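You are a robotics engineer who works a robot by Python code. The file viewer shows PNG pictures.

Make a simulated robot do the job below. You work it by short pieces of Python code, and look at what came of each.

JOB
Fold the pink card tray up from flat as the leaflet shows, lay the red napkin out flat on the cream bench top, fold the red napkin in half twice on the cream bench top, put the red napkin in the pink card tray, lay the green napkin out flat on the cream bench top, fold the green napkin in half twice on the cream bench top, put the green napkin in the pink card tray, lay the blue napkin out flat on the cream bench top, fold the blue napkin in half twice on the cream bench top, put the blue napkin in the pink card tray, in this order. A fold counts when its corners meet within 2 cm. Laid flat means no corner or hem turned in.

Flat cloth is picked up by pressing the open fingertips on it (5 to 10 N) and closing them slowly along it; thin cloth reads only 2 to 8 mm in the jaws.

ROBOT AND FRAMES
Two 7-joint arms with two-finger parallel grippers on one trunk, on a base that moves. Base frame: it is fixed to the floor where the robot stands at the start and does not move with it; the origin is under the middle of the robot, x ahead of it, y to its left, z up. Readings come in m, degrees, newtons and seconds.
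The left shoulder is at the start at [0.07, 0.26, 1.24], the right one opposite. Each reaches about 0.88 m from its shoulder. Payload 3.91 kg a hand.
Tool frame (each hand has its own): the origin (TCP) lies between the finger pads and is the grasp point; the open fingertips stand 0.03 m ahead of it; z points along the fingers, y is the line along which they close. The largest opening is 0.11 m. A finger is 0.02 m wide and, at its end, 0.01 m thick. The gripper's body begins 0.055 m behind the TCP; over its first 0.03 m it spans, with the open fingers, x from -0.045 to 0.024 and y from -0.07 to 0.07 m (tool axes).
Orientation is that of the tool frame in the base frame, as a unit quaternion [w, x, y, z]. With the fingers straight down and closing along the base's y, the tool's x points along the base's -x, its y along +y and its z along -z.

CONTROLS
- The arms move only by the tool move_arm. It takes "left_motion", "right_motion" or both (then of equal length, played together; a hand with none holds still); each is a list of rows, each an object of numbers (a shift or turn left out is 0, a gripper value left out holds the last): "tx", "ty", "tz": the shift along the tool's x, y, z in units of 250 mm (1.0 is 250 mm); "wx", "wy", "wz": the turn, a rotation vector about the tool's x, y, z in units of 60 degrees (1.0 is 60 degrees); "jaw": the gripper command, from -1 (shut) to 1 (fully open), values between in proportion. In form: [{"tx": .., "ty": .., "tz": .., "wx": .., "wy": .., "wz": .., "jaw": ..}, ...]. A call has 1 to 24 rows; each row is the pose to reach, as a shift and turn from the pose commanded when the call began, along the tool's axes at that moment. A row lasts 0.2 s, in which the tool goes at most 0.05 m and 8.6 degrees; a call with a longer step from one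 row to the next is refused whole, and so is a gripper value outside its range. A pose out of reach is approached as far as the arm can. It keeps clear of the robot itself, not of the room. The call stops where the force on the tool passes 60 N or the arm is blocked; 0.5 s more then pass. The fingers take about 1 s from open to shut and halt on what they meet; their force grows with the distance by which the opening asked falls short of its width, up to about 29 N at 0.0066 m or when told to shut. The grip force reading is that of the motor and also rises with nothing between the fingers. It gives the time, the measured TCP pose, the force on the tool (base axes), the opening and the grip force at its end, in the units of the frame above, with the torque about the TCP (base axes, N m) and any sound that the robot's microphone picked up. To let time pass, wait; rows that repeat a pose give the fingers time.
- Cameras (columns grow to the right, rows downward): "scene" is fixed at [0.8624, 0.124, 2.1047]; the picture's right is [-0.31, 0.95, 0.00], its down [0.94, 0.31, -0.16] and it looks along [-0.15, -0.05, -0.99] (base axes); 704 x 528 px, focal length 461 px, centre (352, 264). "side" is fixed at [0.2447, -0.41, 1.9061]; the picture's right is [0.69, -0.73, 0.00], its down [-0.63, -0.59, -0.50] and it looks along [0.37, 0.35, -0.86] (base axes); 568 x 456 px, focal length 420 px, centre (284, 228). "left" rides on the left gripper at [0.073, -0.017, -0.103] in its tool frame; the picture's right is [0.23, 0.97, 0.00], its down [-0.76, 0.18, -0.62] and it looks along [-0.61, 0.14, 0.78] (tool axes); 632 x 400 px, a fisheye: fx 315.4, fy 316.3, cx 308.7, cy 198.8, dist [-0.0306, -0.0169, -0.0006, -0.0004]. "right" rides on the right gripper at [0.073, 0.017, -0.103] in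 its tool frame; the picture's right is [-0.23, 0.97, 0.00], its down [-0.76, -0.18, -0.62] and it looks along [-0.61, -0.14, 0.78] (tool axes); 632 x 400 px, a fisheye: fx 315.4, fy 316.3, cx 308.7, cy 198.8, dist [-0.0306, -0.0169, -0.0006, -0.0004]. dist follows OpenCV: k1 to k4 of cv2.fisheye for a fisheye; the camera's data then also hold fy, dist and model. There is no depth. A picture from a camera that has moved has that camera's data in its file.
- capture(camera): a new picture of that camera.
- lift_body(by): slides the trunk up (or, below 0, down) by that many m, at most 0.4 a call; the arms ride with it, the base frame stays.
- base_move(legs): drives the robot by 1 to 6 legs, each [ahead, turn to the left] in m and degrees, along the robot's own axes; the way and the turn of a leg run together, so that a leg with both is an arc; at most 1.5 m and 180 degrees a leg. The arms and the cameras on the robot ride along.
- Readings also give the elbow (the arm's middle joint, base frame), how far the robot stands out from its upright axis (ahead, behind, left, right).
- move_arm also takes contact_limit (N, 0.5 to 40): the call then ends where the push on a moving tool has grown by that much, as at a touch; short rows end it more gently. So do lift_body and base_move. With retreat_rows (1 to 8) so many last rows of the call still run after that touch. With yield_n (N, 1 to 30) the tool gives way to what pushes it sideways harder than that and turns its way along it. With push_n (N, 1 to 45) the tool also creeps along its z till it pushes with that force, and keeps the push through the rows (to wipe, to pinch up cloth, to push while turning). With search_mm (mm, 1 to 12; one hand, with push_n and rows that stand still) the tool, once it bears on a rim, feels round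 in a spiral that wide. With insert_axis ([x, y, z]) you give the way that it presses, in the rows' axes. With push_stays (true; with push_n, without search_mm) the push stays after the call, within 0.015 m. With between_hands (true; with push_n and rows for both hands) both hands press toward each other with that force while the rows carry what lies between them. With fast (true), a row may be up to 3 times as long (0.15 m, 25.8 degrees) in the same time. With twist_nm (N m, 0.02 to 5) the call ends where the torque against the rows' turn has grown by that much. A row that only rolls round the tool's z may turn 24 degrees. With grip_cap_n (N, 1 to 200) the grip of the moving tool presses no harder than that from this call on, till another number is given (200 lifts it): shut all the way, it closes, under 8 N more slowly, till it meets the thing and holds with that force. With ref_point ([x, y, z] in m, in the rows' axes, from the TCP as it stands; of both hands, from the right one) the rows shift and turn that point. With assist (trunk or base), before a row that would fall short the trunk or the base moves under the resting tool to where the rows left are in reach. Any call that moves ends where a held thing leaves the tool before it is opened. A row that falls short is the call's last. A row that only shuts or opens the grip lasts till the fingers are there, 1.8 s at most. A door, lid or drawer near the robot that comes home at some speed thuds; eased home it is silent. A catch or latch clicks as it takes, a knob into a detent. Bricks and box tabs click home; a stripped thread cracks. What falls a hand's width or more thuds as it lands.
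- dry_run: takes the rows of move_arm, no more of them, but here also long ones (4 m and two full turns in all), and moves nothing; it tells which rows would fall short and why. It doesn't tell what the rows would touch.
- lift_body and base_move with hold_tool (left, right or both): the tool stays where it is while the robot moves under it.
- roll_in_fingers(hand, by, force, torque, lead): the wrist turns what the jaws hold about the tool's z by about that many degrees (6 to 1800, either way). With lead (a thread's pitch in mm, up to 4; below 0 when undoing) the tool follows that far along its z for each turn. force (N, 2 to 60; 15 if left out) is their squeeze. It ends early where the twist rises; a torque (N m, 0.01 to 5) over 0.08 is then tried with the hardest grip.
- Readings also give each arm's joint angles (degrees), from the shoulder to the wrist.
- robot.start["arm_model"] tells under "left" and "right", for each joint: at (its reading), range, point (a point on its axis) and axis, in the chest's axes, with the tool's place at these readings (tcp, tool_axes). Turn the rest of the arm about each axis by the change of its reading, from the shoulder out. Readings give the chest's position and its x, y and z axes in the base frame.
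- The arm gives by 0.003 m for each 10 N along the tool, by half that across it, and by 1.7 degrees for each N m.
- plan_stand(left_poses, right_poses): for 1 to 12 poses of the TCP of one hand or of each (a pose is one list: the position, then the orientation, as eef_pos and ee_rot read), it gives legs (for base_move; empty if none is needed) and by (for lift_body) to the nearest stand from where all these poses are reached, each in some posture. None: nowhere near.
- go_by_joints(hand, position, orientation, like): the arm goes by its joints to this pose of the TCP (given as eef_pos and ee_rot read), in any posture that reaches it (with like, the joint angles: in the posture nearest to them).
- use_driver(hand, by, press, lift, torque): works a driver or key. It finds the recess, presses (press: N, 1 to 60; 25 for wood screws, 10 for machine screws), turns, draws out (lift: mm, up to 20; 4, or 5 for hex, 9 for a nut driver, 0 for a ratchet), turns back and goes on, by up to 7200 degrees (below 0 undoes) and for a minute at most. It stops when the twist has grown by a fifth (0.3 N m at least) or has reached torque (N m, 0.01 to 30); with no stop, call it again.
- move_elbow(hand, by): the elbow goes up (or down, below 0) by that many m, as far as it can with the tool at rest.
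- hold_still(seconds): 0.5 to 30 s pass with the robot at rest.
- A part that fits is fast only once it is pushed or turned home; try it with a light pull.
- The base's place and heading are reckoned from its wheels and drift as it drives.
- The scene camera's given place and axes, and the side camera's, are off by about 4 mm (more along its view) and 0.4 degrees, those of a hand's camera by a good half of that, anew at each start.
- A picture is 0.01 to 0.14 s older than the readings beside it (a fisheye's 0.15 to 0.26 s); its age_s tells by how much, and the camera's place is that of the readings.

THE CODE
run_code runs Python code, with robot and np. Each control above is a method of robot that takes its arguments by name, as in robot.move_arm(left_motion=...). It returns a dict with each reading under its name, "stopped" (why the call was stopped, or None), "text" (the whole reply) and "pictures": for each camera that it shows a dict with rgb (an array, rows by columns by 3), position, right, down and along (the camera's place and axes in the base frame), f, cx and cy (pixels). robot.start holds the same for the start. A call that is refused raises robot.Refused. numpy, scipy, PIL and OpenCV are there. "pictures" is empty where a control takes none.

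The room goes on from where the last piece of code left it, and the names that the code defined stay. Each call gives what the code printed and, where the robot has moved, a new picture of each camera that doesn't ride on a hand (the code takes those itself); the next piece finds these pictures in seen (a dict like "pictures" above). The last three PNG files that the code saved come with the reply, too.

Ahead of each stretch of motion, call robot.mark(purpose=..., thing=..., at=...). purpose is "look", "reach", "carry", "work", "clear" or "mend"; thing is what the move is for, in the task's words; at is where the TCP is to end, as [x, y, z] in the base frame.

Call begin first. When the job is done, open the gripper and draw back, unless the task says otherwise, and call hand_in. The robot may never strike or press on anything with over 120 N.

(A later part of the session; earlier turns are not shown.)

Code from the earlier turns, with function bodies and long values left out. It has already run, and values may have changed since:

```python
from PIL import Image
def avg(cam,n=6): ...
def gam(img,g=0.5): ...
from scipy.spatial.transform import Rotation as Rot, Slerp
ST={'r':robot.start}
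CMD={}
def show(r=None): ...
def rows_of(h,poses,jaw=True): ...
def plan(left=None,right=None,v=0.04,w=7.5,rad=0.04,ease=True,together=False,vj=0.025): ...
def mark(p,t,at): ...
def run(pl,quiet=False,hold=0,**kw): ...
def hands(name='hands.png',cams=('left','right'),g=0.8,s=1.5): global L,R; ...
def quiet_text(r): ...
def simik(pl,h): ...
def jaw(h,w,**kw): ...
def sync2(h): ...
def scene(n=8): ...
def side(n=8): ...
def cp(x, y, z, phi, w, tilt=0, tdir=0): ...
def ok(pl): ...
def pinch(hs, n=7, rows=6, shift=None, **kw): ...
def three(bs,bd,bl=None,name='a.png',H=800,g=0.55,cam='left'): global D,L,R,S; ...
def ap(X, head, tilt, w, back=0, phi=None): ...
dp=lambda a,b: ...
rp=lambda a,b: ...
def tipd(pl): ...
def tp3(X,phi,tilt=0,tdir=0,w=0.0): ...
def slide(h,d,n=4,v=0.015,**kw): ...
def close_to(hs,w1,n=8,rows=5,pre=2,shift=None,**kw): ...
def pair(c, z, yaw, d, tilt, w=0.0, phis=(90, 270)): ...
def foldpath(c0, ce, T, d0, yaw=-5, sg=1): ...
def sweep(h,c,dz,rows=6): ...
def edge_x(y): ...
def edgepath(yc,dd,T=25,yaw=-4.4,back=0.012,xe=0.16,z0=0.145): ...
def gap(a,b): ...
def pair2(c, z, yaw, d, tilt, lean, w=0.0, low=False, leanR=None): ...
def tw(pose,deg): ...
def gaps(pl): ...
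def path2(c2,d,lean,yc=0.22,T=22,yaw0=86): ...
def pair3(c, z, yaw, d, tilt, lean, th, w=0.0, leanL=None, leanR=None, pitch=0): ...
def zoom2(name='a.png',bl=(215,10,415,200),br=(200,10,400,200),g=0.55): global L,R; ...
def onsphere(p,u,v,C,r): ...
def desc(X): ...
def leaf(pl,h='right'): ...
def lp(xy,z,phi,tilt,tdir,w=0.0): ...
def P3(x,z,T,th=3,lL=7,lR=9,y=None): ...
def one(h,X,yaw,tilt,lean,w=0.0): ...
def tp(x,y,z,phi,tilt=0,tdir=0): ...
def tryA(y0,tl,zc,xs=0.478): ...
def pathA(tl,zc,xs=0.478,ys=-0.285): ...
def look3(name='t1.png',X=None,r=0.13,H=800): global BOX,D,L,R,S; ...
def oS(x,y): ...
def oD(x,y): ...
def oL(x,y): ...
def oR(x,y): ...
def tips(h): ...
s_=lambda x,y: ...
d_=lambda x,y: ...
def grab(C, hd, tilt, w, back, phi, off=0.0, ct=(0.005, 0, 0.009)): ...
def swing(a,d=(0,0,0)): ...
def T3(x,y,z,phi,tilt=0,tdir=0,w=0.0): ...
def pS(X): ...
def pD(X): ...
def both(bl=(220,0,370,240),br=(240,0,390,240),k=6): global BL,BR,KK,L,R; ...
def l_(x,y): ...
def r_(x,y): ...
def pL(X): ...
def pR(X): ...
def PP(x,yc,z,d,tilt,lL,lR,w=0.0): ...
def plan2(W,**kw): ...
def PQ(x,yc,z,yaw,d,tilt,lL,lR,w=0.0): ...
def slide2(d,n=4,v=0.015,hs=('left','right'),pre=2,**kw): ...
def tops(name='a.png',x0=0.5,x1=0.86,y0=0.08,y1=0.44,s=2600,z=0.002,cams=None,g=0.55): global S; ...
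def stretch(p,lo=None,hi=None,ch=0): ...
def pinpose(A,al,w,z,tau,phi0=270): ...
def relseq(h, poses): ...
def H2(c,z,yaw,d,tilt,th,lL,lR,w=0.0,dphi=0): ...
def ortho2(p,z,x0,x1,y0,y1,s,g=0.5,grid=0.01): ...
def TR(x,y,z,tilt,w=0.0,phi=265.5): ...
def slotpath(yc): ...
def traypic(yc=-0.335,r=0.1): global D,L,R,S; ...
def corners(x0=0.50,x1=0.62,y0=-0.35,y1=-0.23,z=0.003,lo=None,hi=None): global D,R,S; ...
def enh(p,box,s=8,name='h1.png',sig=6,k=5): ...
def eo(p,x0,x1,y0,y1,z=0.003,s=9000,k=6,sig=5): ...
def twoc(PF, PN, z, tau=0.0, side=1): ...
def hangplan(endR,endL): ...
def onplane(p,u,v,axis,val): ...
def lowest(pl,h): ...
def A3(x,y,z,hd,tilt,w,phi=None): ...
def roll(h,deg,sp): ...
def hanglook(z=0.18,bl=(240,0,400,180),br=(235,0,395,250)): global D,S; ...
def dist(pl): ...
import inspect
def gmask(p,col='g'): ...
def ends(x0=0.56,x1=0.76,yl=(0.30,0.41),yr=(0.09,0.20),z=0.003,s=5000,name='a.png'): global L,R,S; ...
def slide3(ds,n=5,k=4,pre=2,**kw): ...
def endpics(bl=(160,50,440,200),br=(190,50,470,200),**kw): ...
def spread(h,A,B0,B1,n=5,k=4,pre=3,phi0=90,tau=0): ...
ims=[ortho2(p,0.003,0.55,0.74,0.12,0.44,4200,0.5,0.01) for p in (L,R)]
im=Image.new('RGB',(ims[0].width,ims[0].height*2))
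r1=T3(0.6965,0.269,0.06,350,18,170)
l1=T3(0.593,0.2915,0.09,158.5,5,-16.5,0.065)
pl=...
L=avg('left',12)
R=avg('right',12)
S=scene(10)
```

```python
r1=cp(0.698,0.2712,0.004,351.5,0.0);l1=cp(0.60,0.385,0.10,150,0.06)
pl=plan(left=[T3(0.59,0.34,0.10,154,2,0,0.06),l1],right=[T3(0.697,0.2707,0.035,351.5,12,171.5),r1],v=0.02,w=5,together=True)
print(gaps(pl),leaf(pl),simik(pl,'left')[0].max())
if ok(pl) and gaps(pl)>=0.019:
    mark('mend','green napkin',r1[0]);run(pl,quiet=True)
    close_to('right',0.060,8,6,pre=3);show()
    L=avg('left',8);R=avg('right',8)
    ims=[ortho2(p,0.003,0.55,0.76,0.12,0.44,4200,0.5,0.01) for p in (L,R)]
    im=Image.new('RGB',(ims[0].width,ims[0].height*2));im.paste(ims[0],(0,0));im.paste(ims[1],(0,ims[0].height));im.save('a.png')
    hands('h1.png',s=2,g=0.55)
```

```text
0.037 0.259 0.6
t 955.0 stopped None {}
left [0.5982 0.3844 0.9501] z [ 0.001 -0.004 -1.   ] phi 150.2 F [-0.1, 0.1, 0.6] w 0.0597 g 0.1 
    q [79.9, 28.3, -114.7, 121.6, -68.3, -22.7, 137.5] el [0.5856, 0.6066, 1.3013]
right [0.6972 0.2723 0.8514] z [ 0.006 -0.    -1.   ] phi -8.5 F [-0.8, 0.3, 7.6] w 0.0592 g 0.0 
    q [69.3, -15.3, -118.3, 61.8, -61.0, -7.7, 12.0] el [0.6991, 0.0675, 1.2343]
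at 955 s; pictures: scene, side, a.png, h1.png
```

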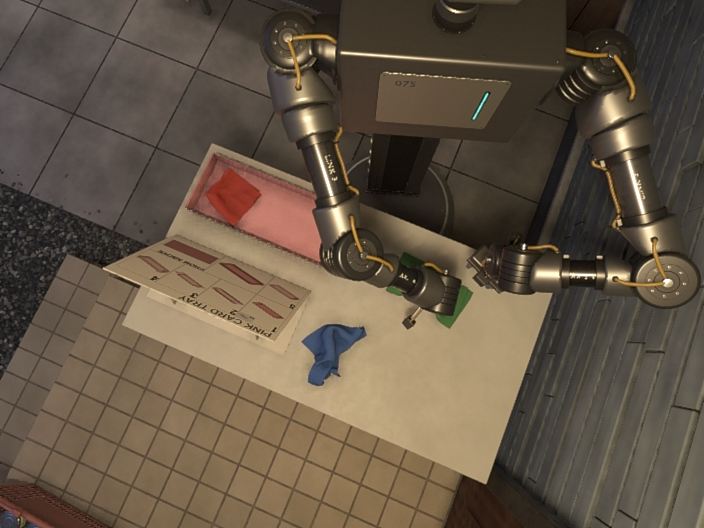

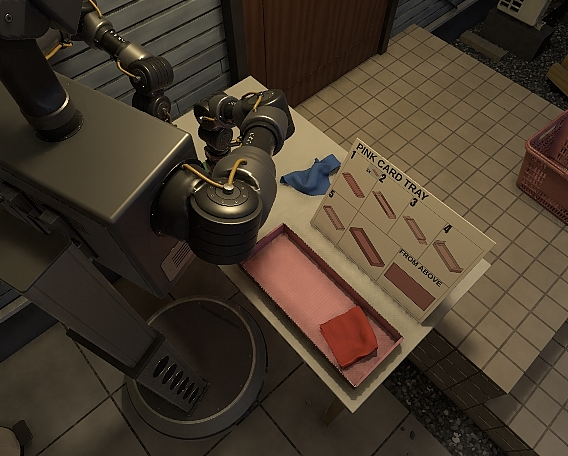

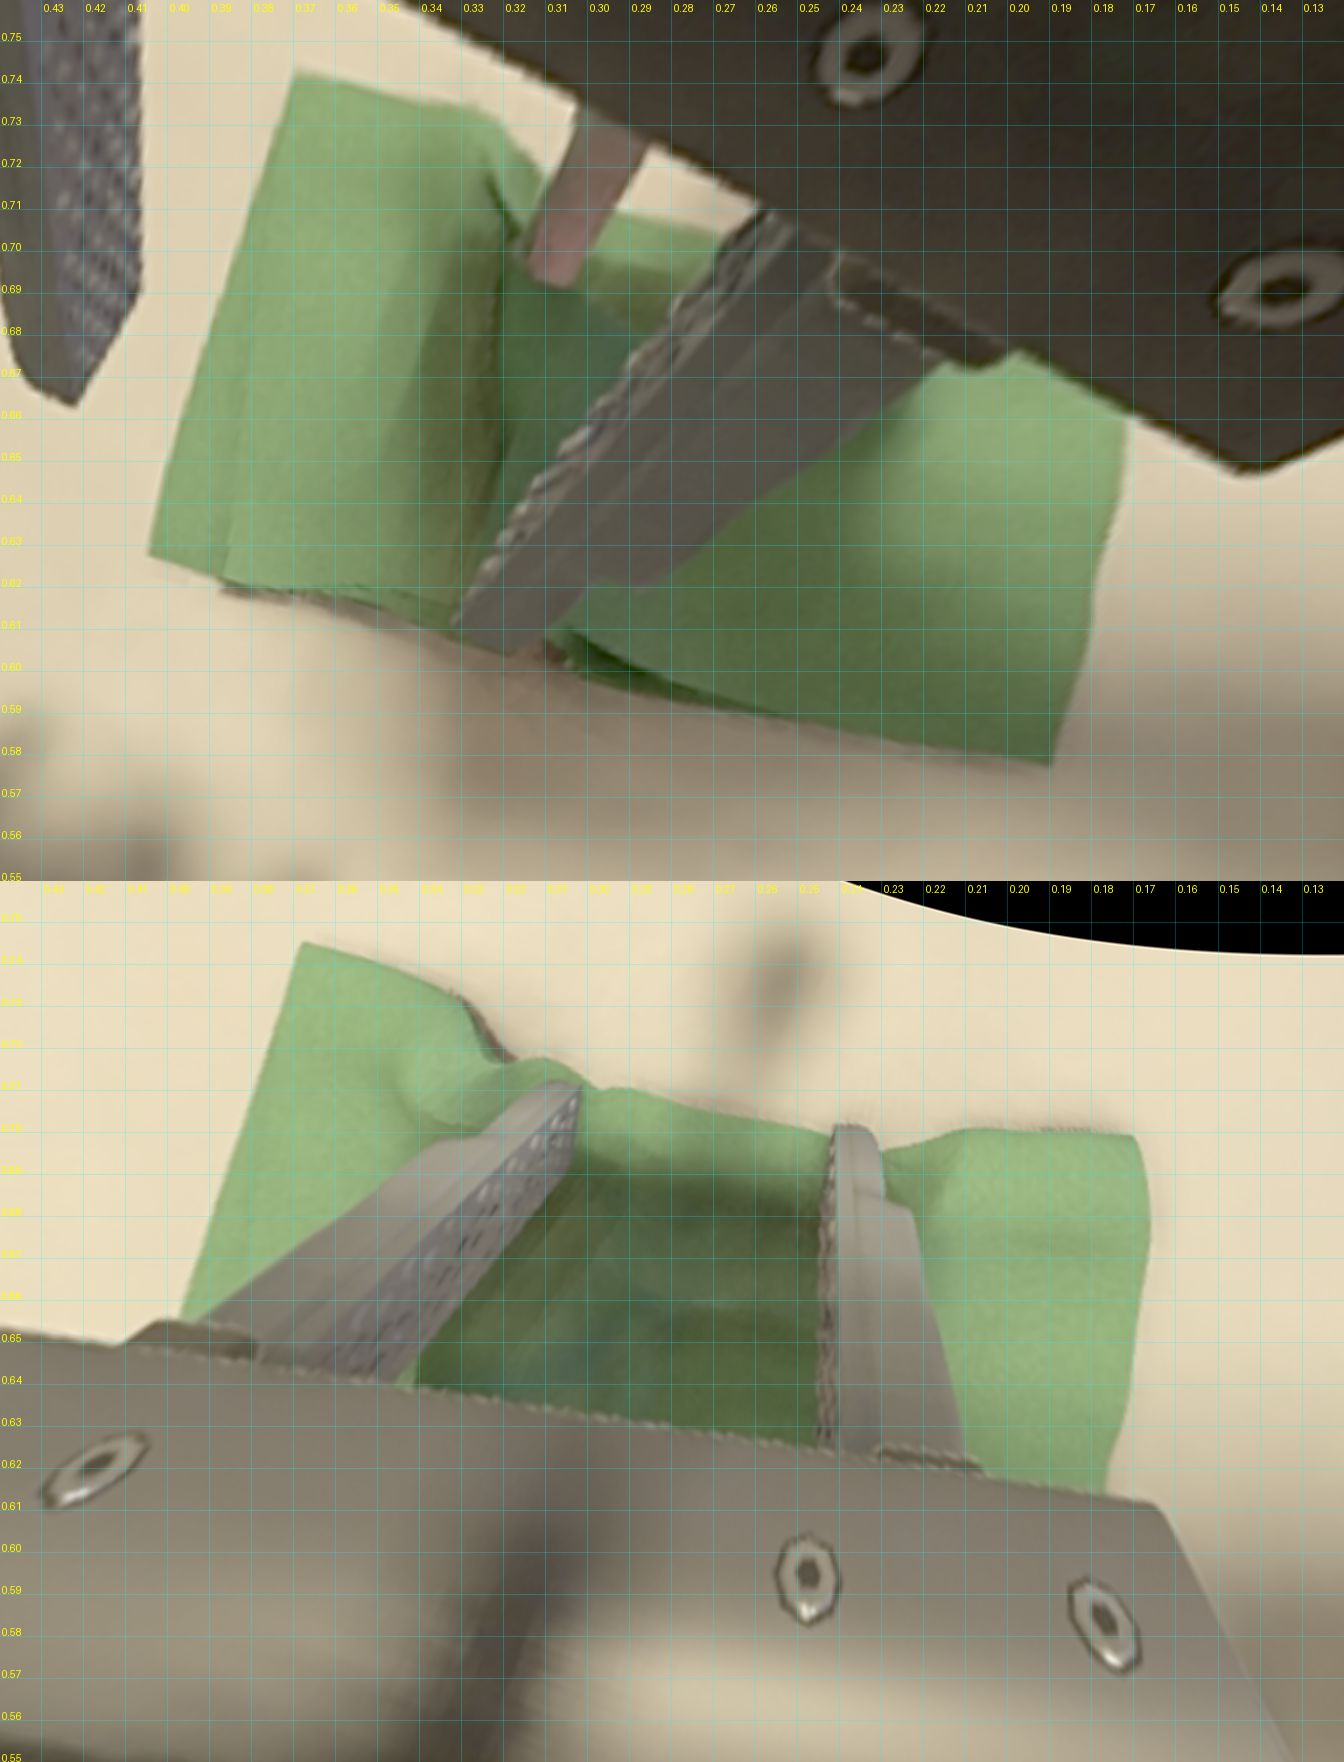

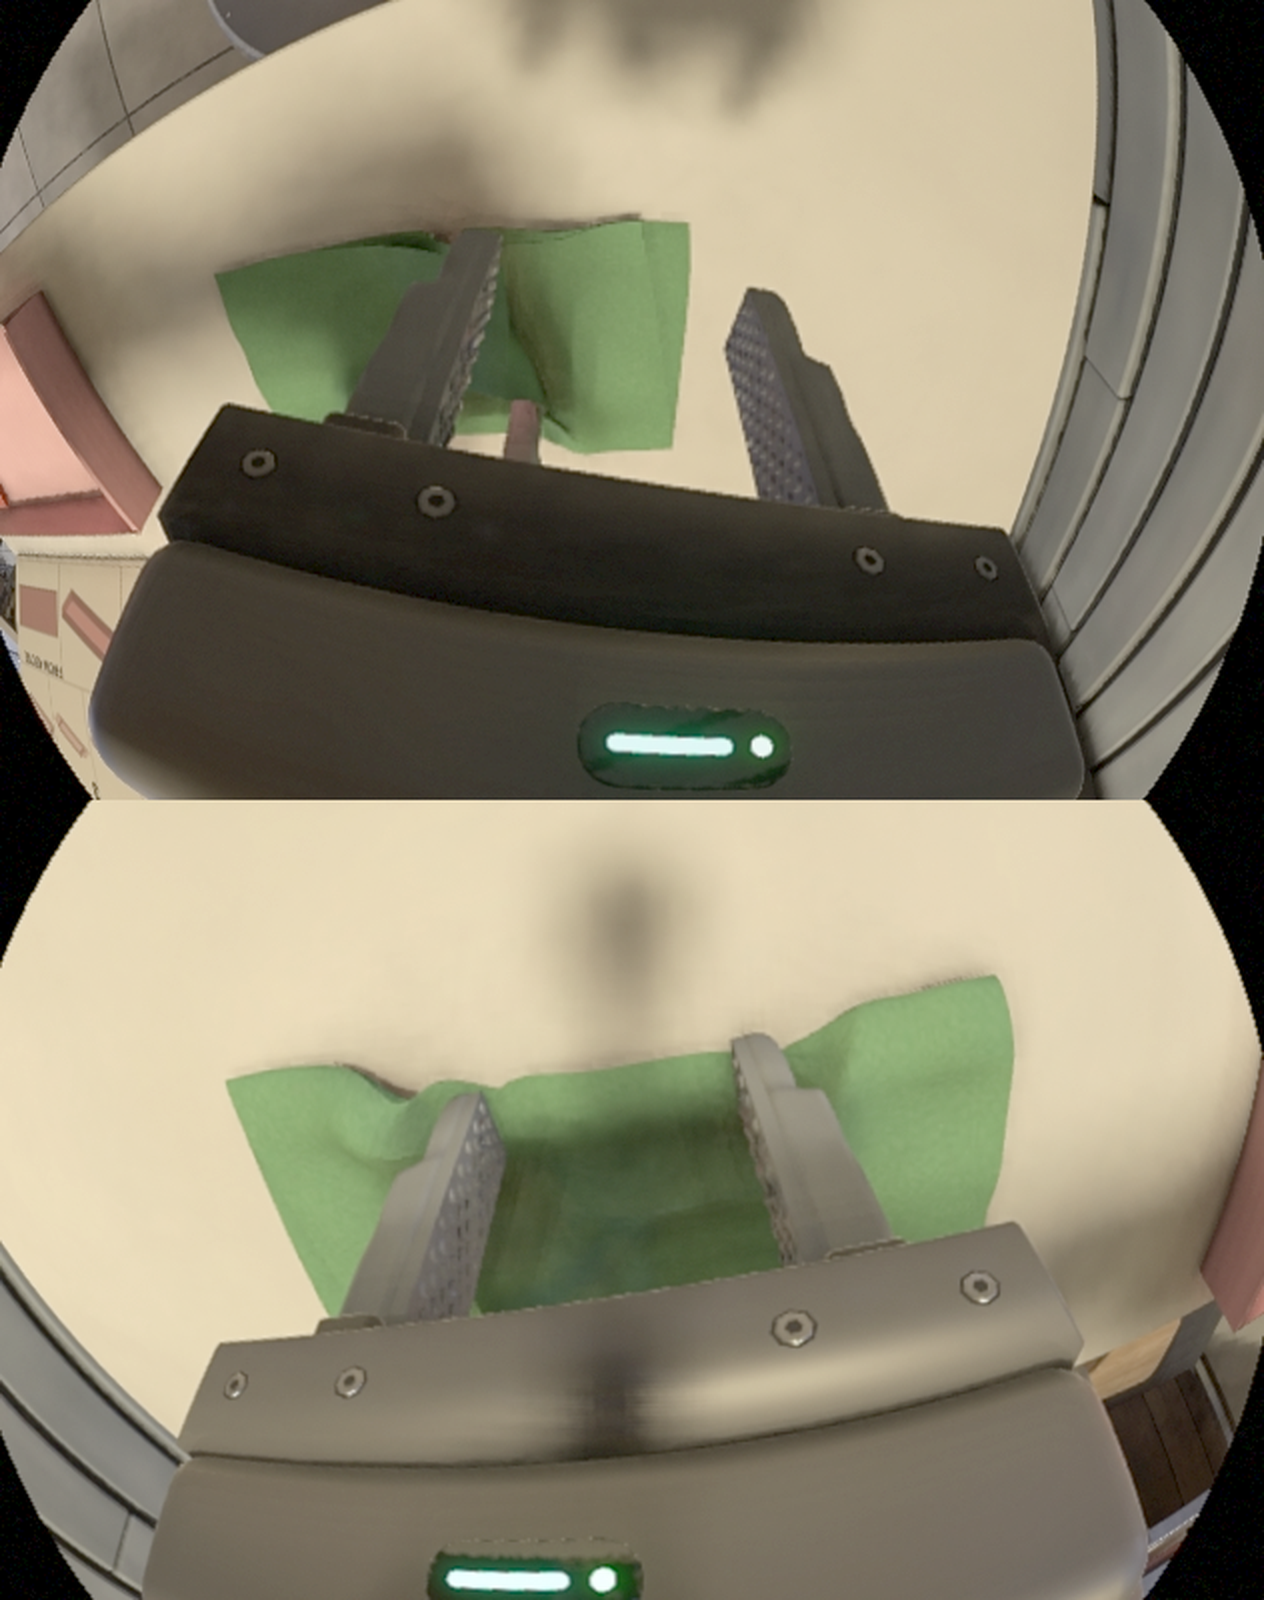

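```python
sync2('right')
r1=cp(0.6405,0.200,0.005,259.8,0.075);l1=cp(0.6795,0.361,0.005,81,0.075)
pl=plan(left=[cp(0.63,0.39,0.09,130,0.065),cp(0.665,0.385,0.07,102,0.07),cp(0.679,0.365,0.035,83,0.075),l1],right=[cp(0.697,0.271,0.045,351.5,0.06),cp(0.668,0.215,0.055,305,0.068),cp(0.642,0.199,0.035,263,0.075),r1],v=0.03,w=8,rad=0.015,together=True)
print(gaps(pl),leaf(pl),simik(pl,'left')[0].max(),len(pl['left']))
if ok(pl) and gaps(pl)>=0.02:
    mark('mend','green napkin',r1[0]);run(pl)
    endpics((130,50,490,220),(130,50,490,220),x0=0.55,x1=0.76,yl=(0.31,0.42),yr=(0.14,0.25))
    print(tips('left'),tips('right'))
```

```text
0.017 0.209 0.6 17
at 955 s; pictures: scene, side
```

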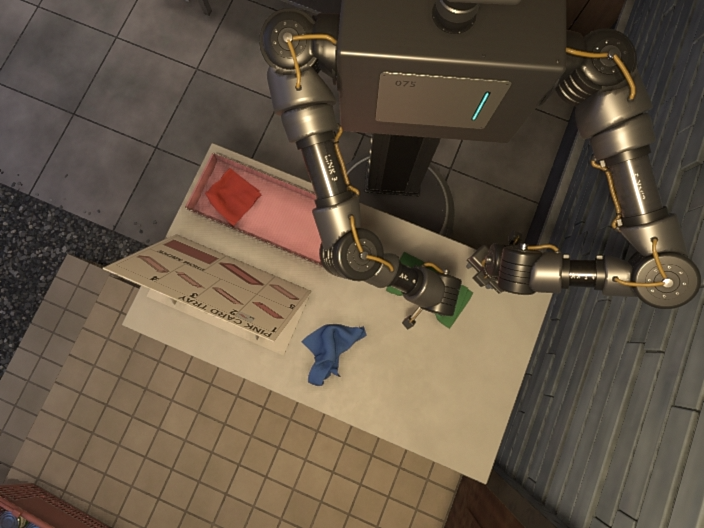

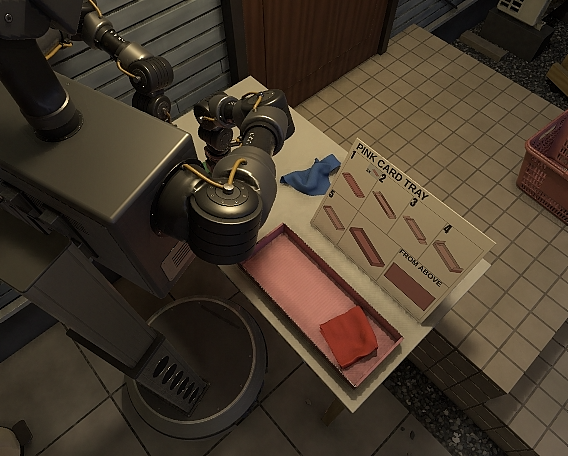

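```python
pl=plan(left=[cp(0.602,0.39,0.10,146,0.062),cp(0.645,0.39,0.08,110,0.07),cp(0.679,0.365,0.035,83,0.075),l1],right=[cp(0.697,0.270,0.04,351.5,0.06),cp(0.668,0.21,0.055,305,0.068),cp(0.642,0.199,0.035,263,0.075),r1],v=0.03,w=8,rad=0.015,together=True)
print(gaps(pl),leaf(pl),simik(pl,'left')[0].max(),len(pl['left']))
if ok(pl) and gaps(pl)>=0.02:
    mark('mend','green napkin',r1[0]);run(pl)
    endpics((130,50,490,220),(130,50,490,220),x0=0.55,x1=0.76,yl=(0.31,0.42),yr=(0.14,0.25))
    print(tips('left'),tips('right'))
```

```text
0.036 0.209 0.61 15
t 958.9 stopped None {}
left [0.6781 0.3609 0.8536] z [ 0.  0. -1.] phi 81.2 F [-0.1, 0.2, -0.1] w 0.0747 g 0.0 
    q [74.7, 17.1, -121.6, 92.9, -54.4, -16.3, 52.6] el [0.6151, 0.5407, 1.2575]
right [0.6401 0.2003 0.8552] z [-0.005 -0.007 -1.   ] phi -100.0 F [1.2, 0.2, 0.2] w 0.0749 g 0.0 
    q [65.7, -3.6, -111.3, 87.2, -69.4, -22.9, 114.6] el [0.73, -0.0037, 1.2056]
[0.6781 0.3609 0.8236] [0.64   0.2001 0.8252]
at 959 s; pictures: scene, side, a.png, h1.png, c.png
```

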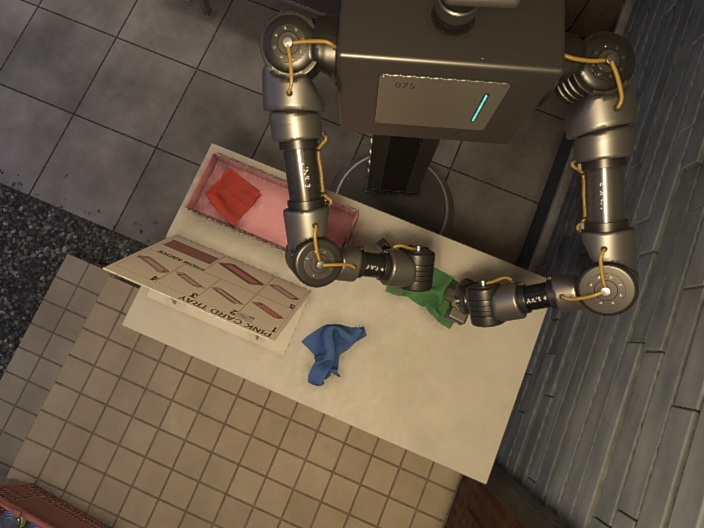

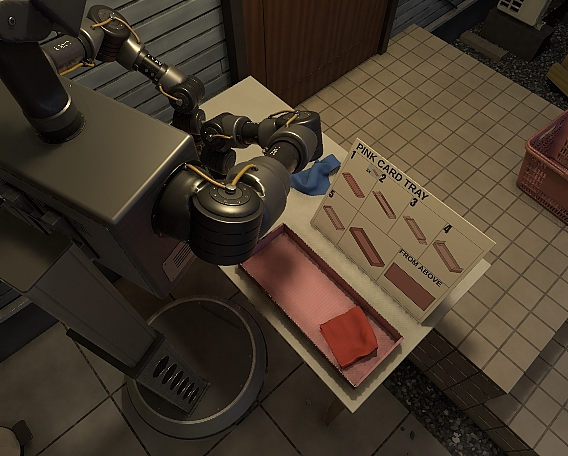

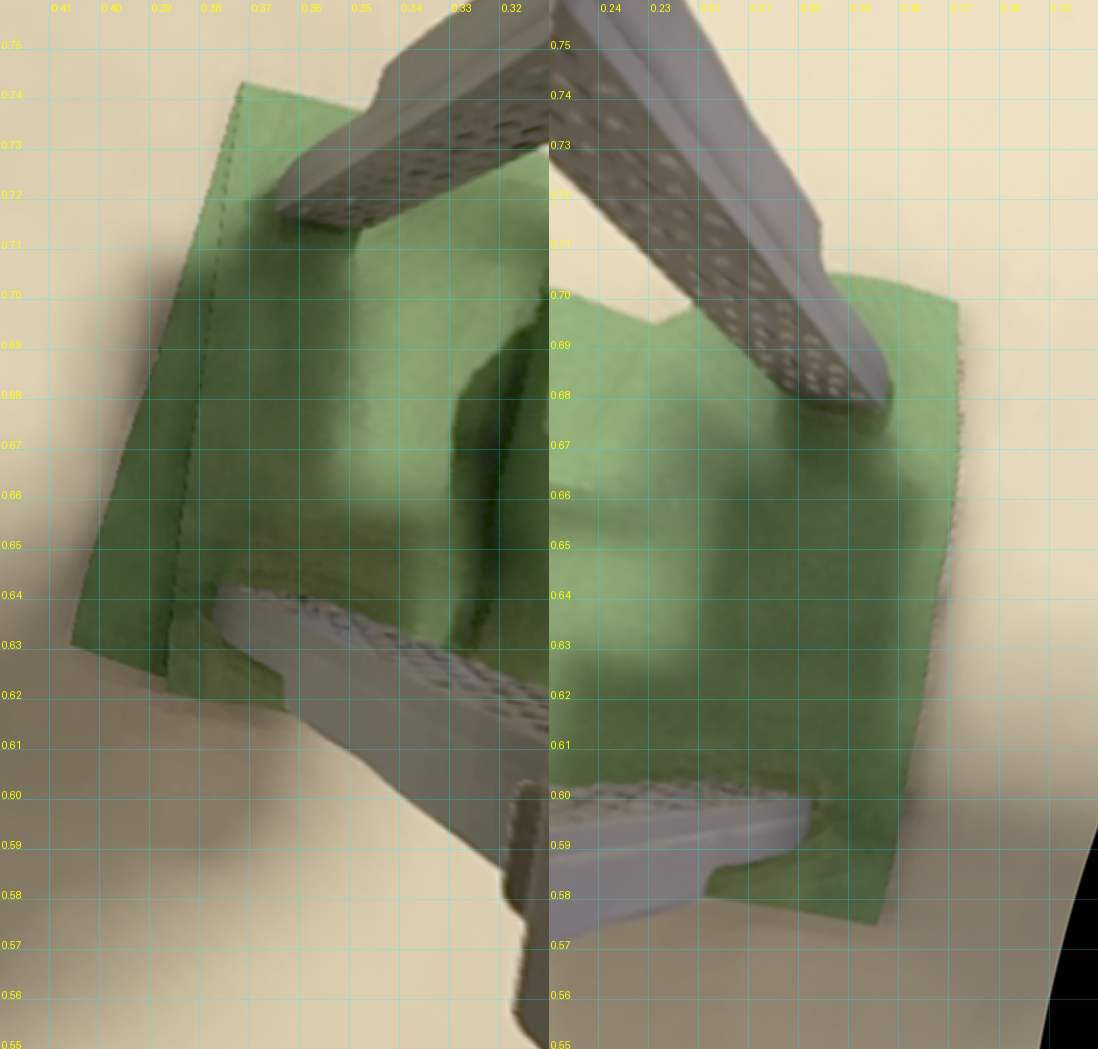

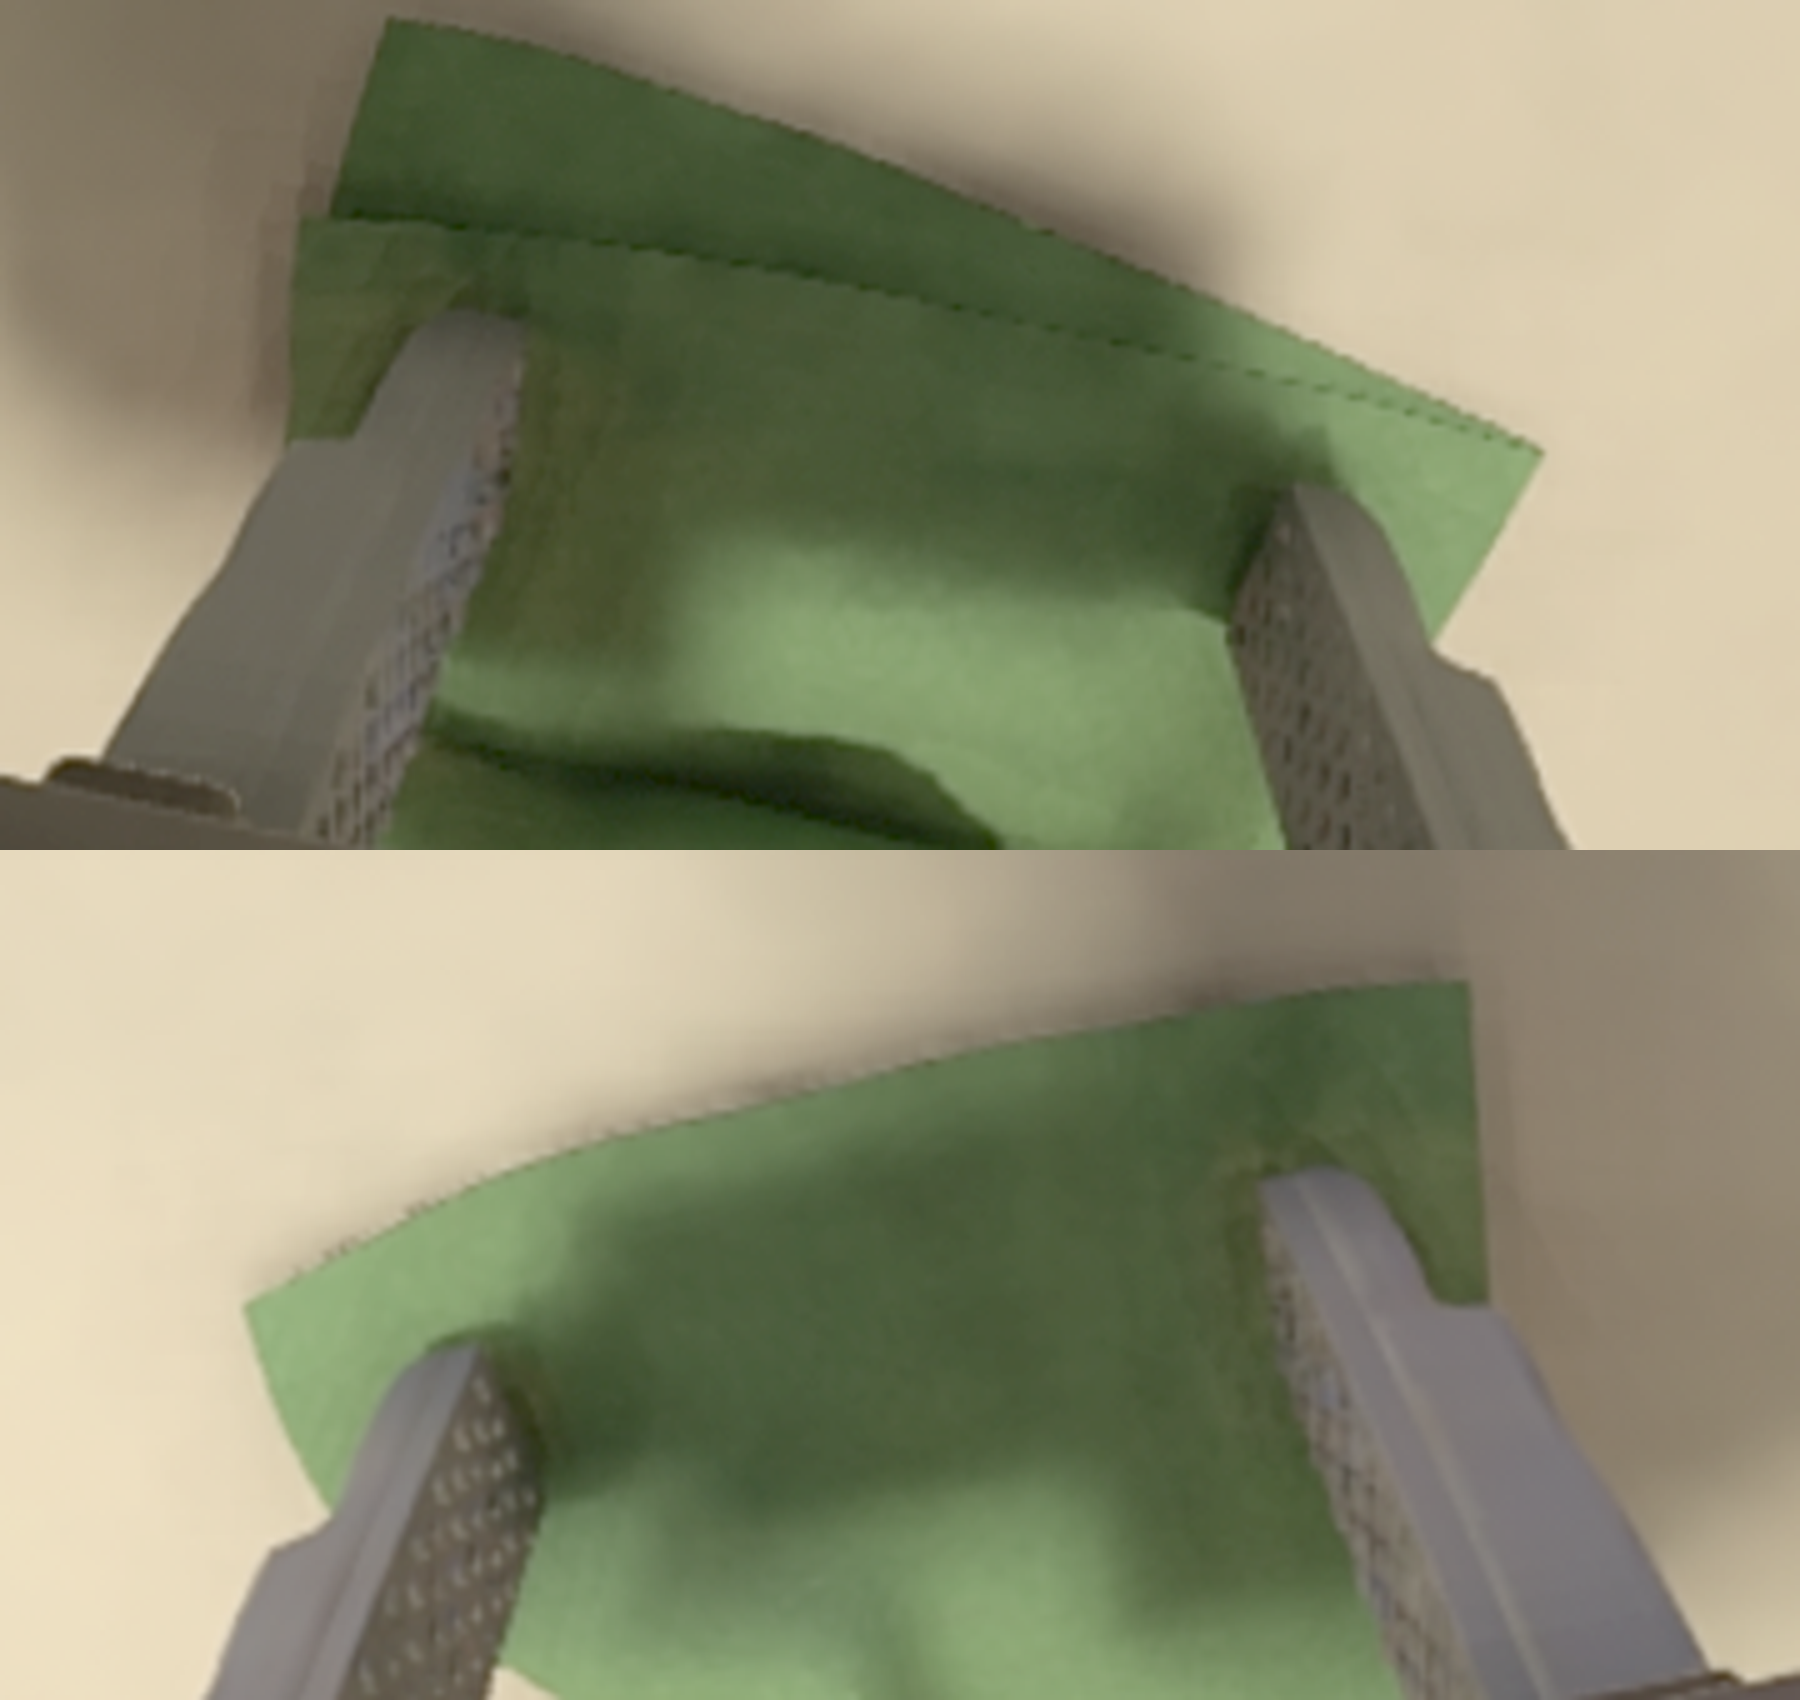

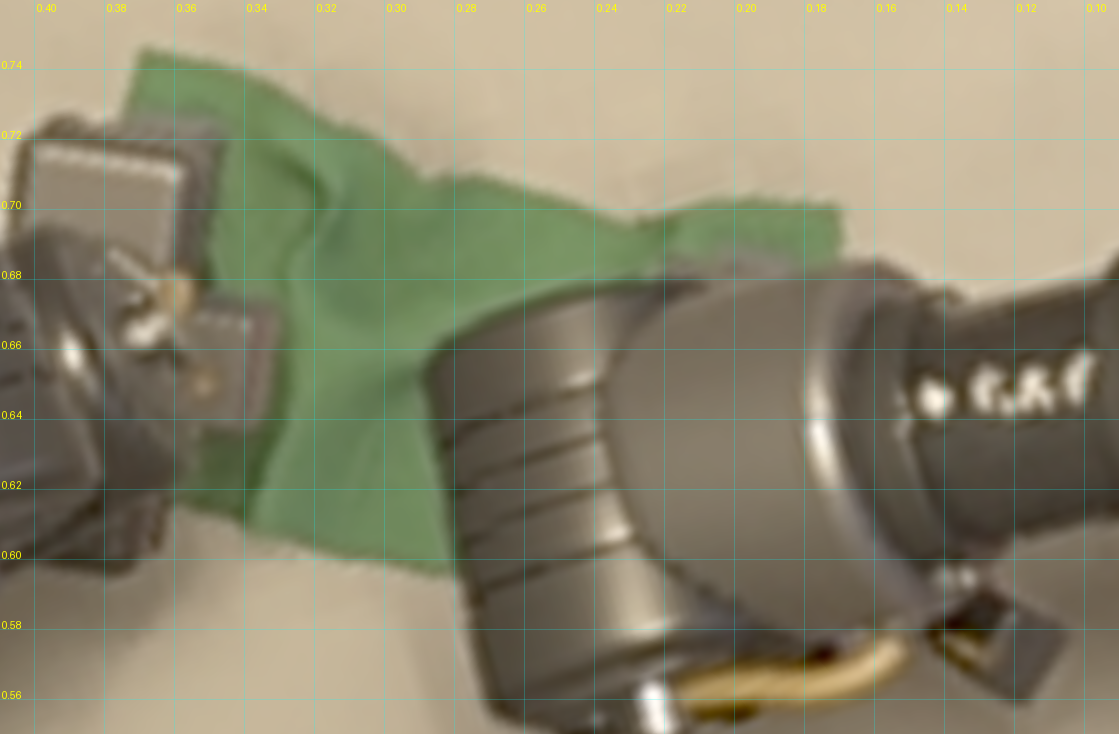

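```python
def slideR(ds,n=6,k=5,pre=3):
    a={}
    for h,(dx,dy,dphi) in ds.items():
        p,Rr,w=CMD[h]
        a[h+'_motion']=rows_of(h,[(p,Rr,w)]*pre+[(p+np.array([dx,dy,0])*(i+1)/k,Rot.from_euler('z',dphi*(i+1)/k,degrees=True)*Rr,w) for i in range(k)],jaw=False)
    r=robot.move_arm(**a,push_n=n);ST['r']=r
    for h in ds: sync2(h)
    if quiet_text(r): print(quiet_text(r))
mark('mend','green napkin',CMD['right'][0]+[0.011,-0.048,0])
slideR({'left':(-0.011,0.001,3),'right':(0.011,-0.048,3)},n=6,k=6,pre=3);show()
endpics((130,50,490,220),(130,50,490,220),x0=0.55,x1=0.76,yl=(0.31,0.42),yr=(0.10,0.21))
print(tips('left'),tips('right'))
```

```text
t 961.2 stopped None {}
left [0.6688 0.3612 0.8514] z [ 0.001 -0.004 -1.   ] phi 84.3 F [1.1, -1.5, 8.2] w 0.0747 g 0.0 
    q [73.7, 18.1, -121.0, 94.3, -54.7, -17.8, 55.7] el [0.6094, 0.5481, 1.2507]
right [0.6497 0.1519 0.8521] z [ 0.001 -0.001 -1.   ] phi -97.1 F [0.1, 2.1, 5.3] w 0.0749 g 0.0 
    q [65.9, 3.6, -112.3, 93.9, -67.7, -25.5, 110.5] el [0.7441, -0.0472, 1.2039]
[0.6688 0.3611 0.8214] [0.6497 0.1519 0.8221]
at 961 s; pictures: scene, side, a.png, h1.png, c.png
```

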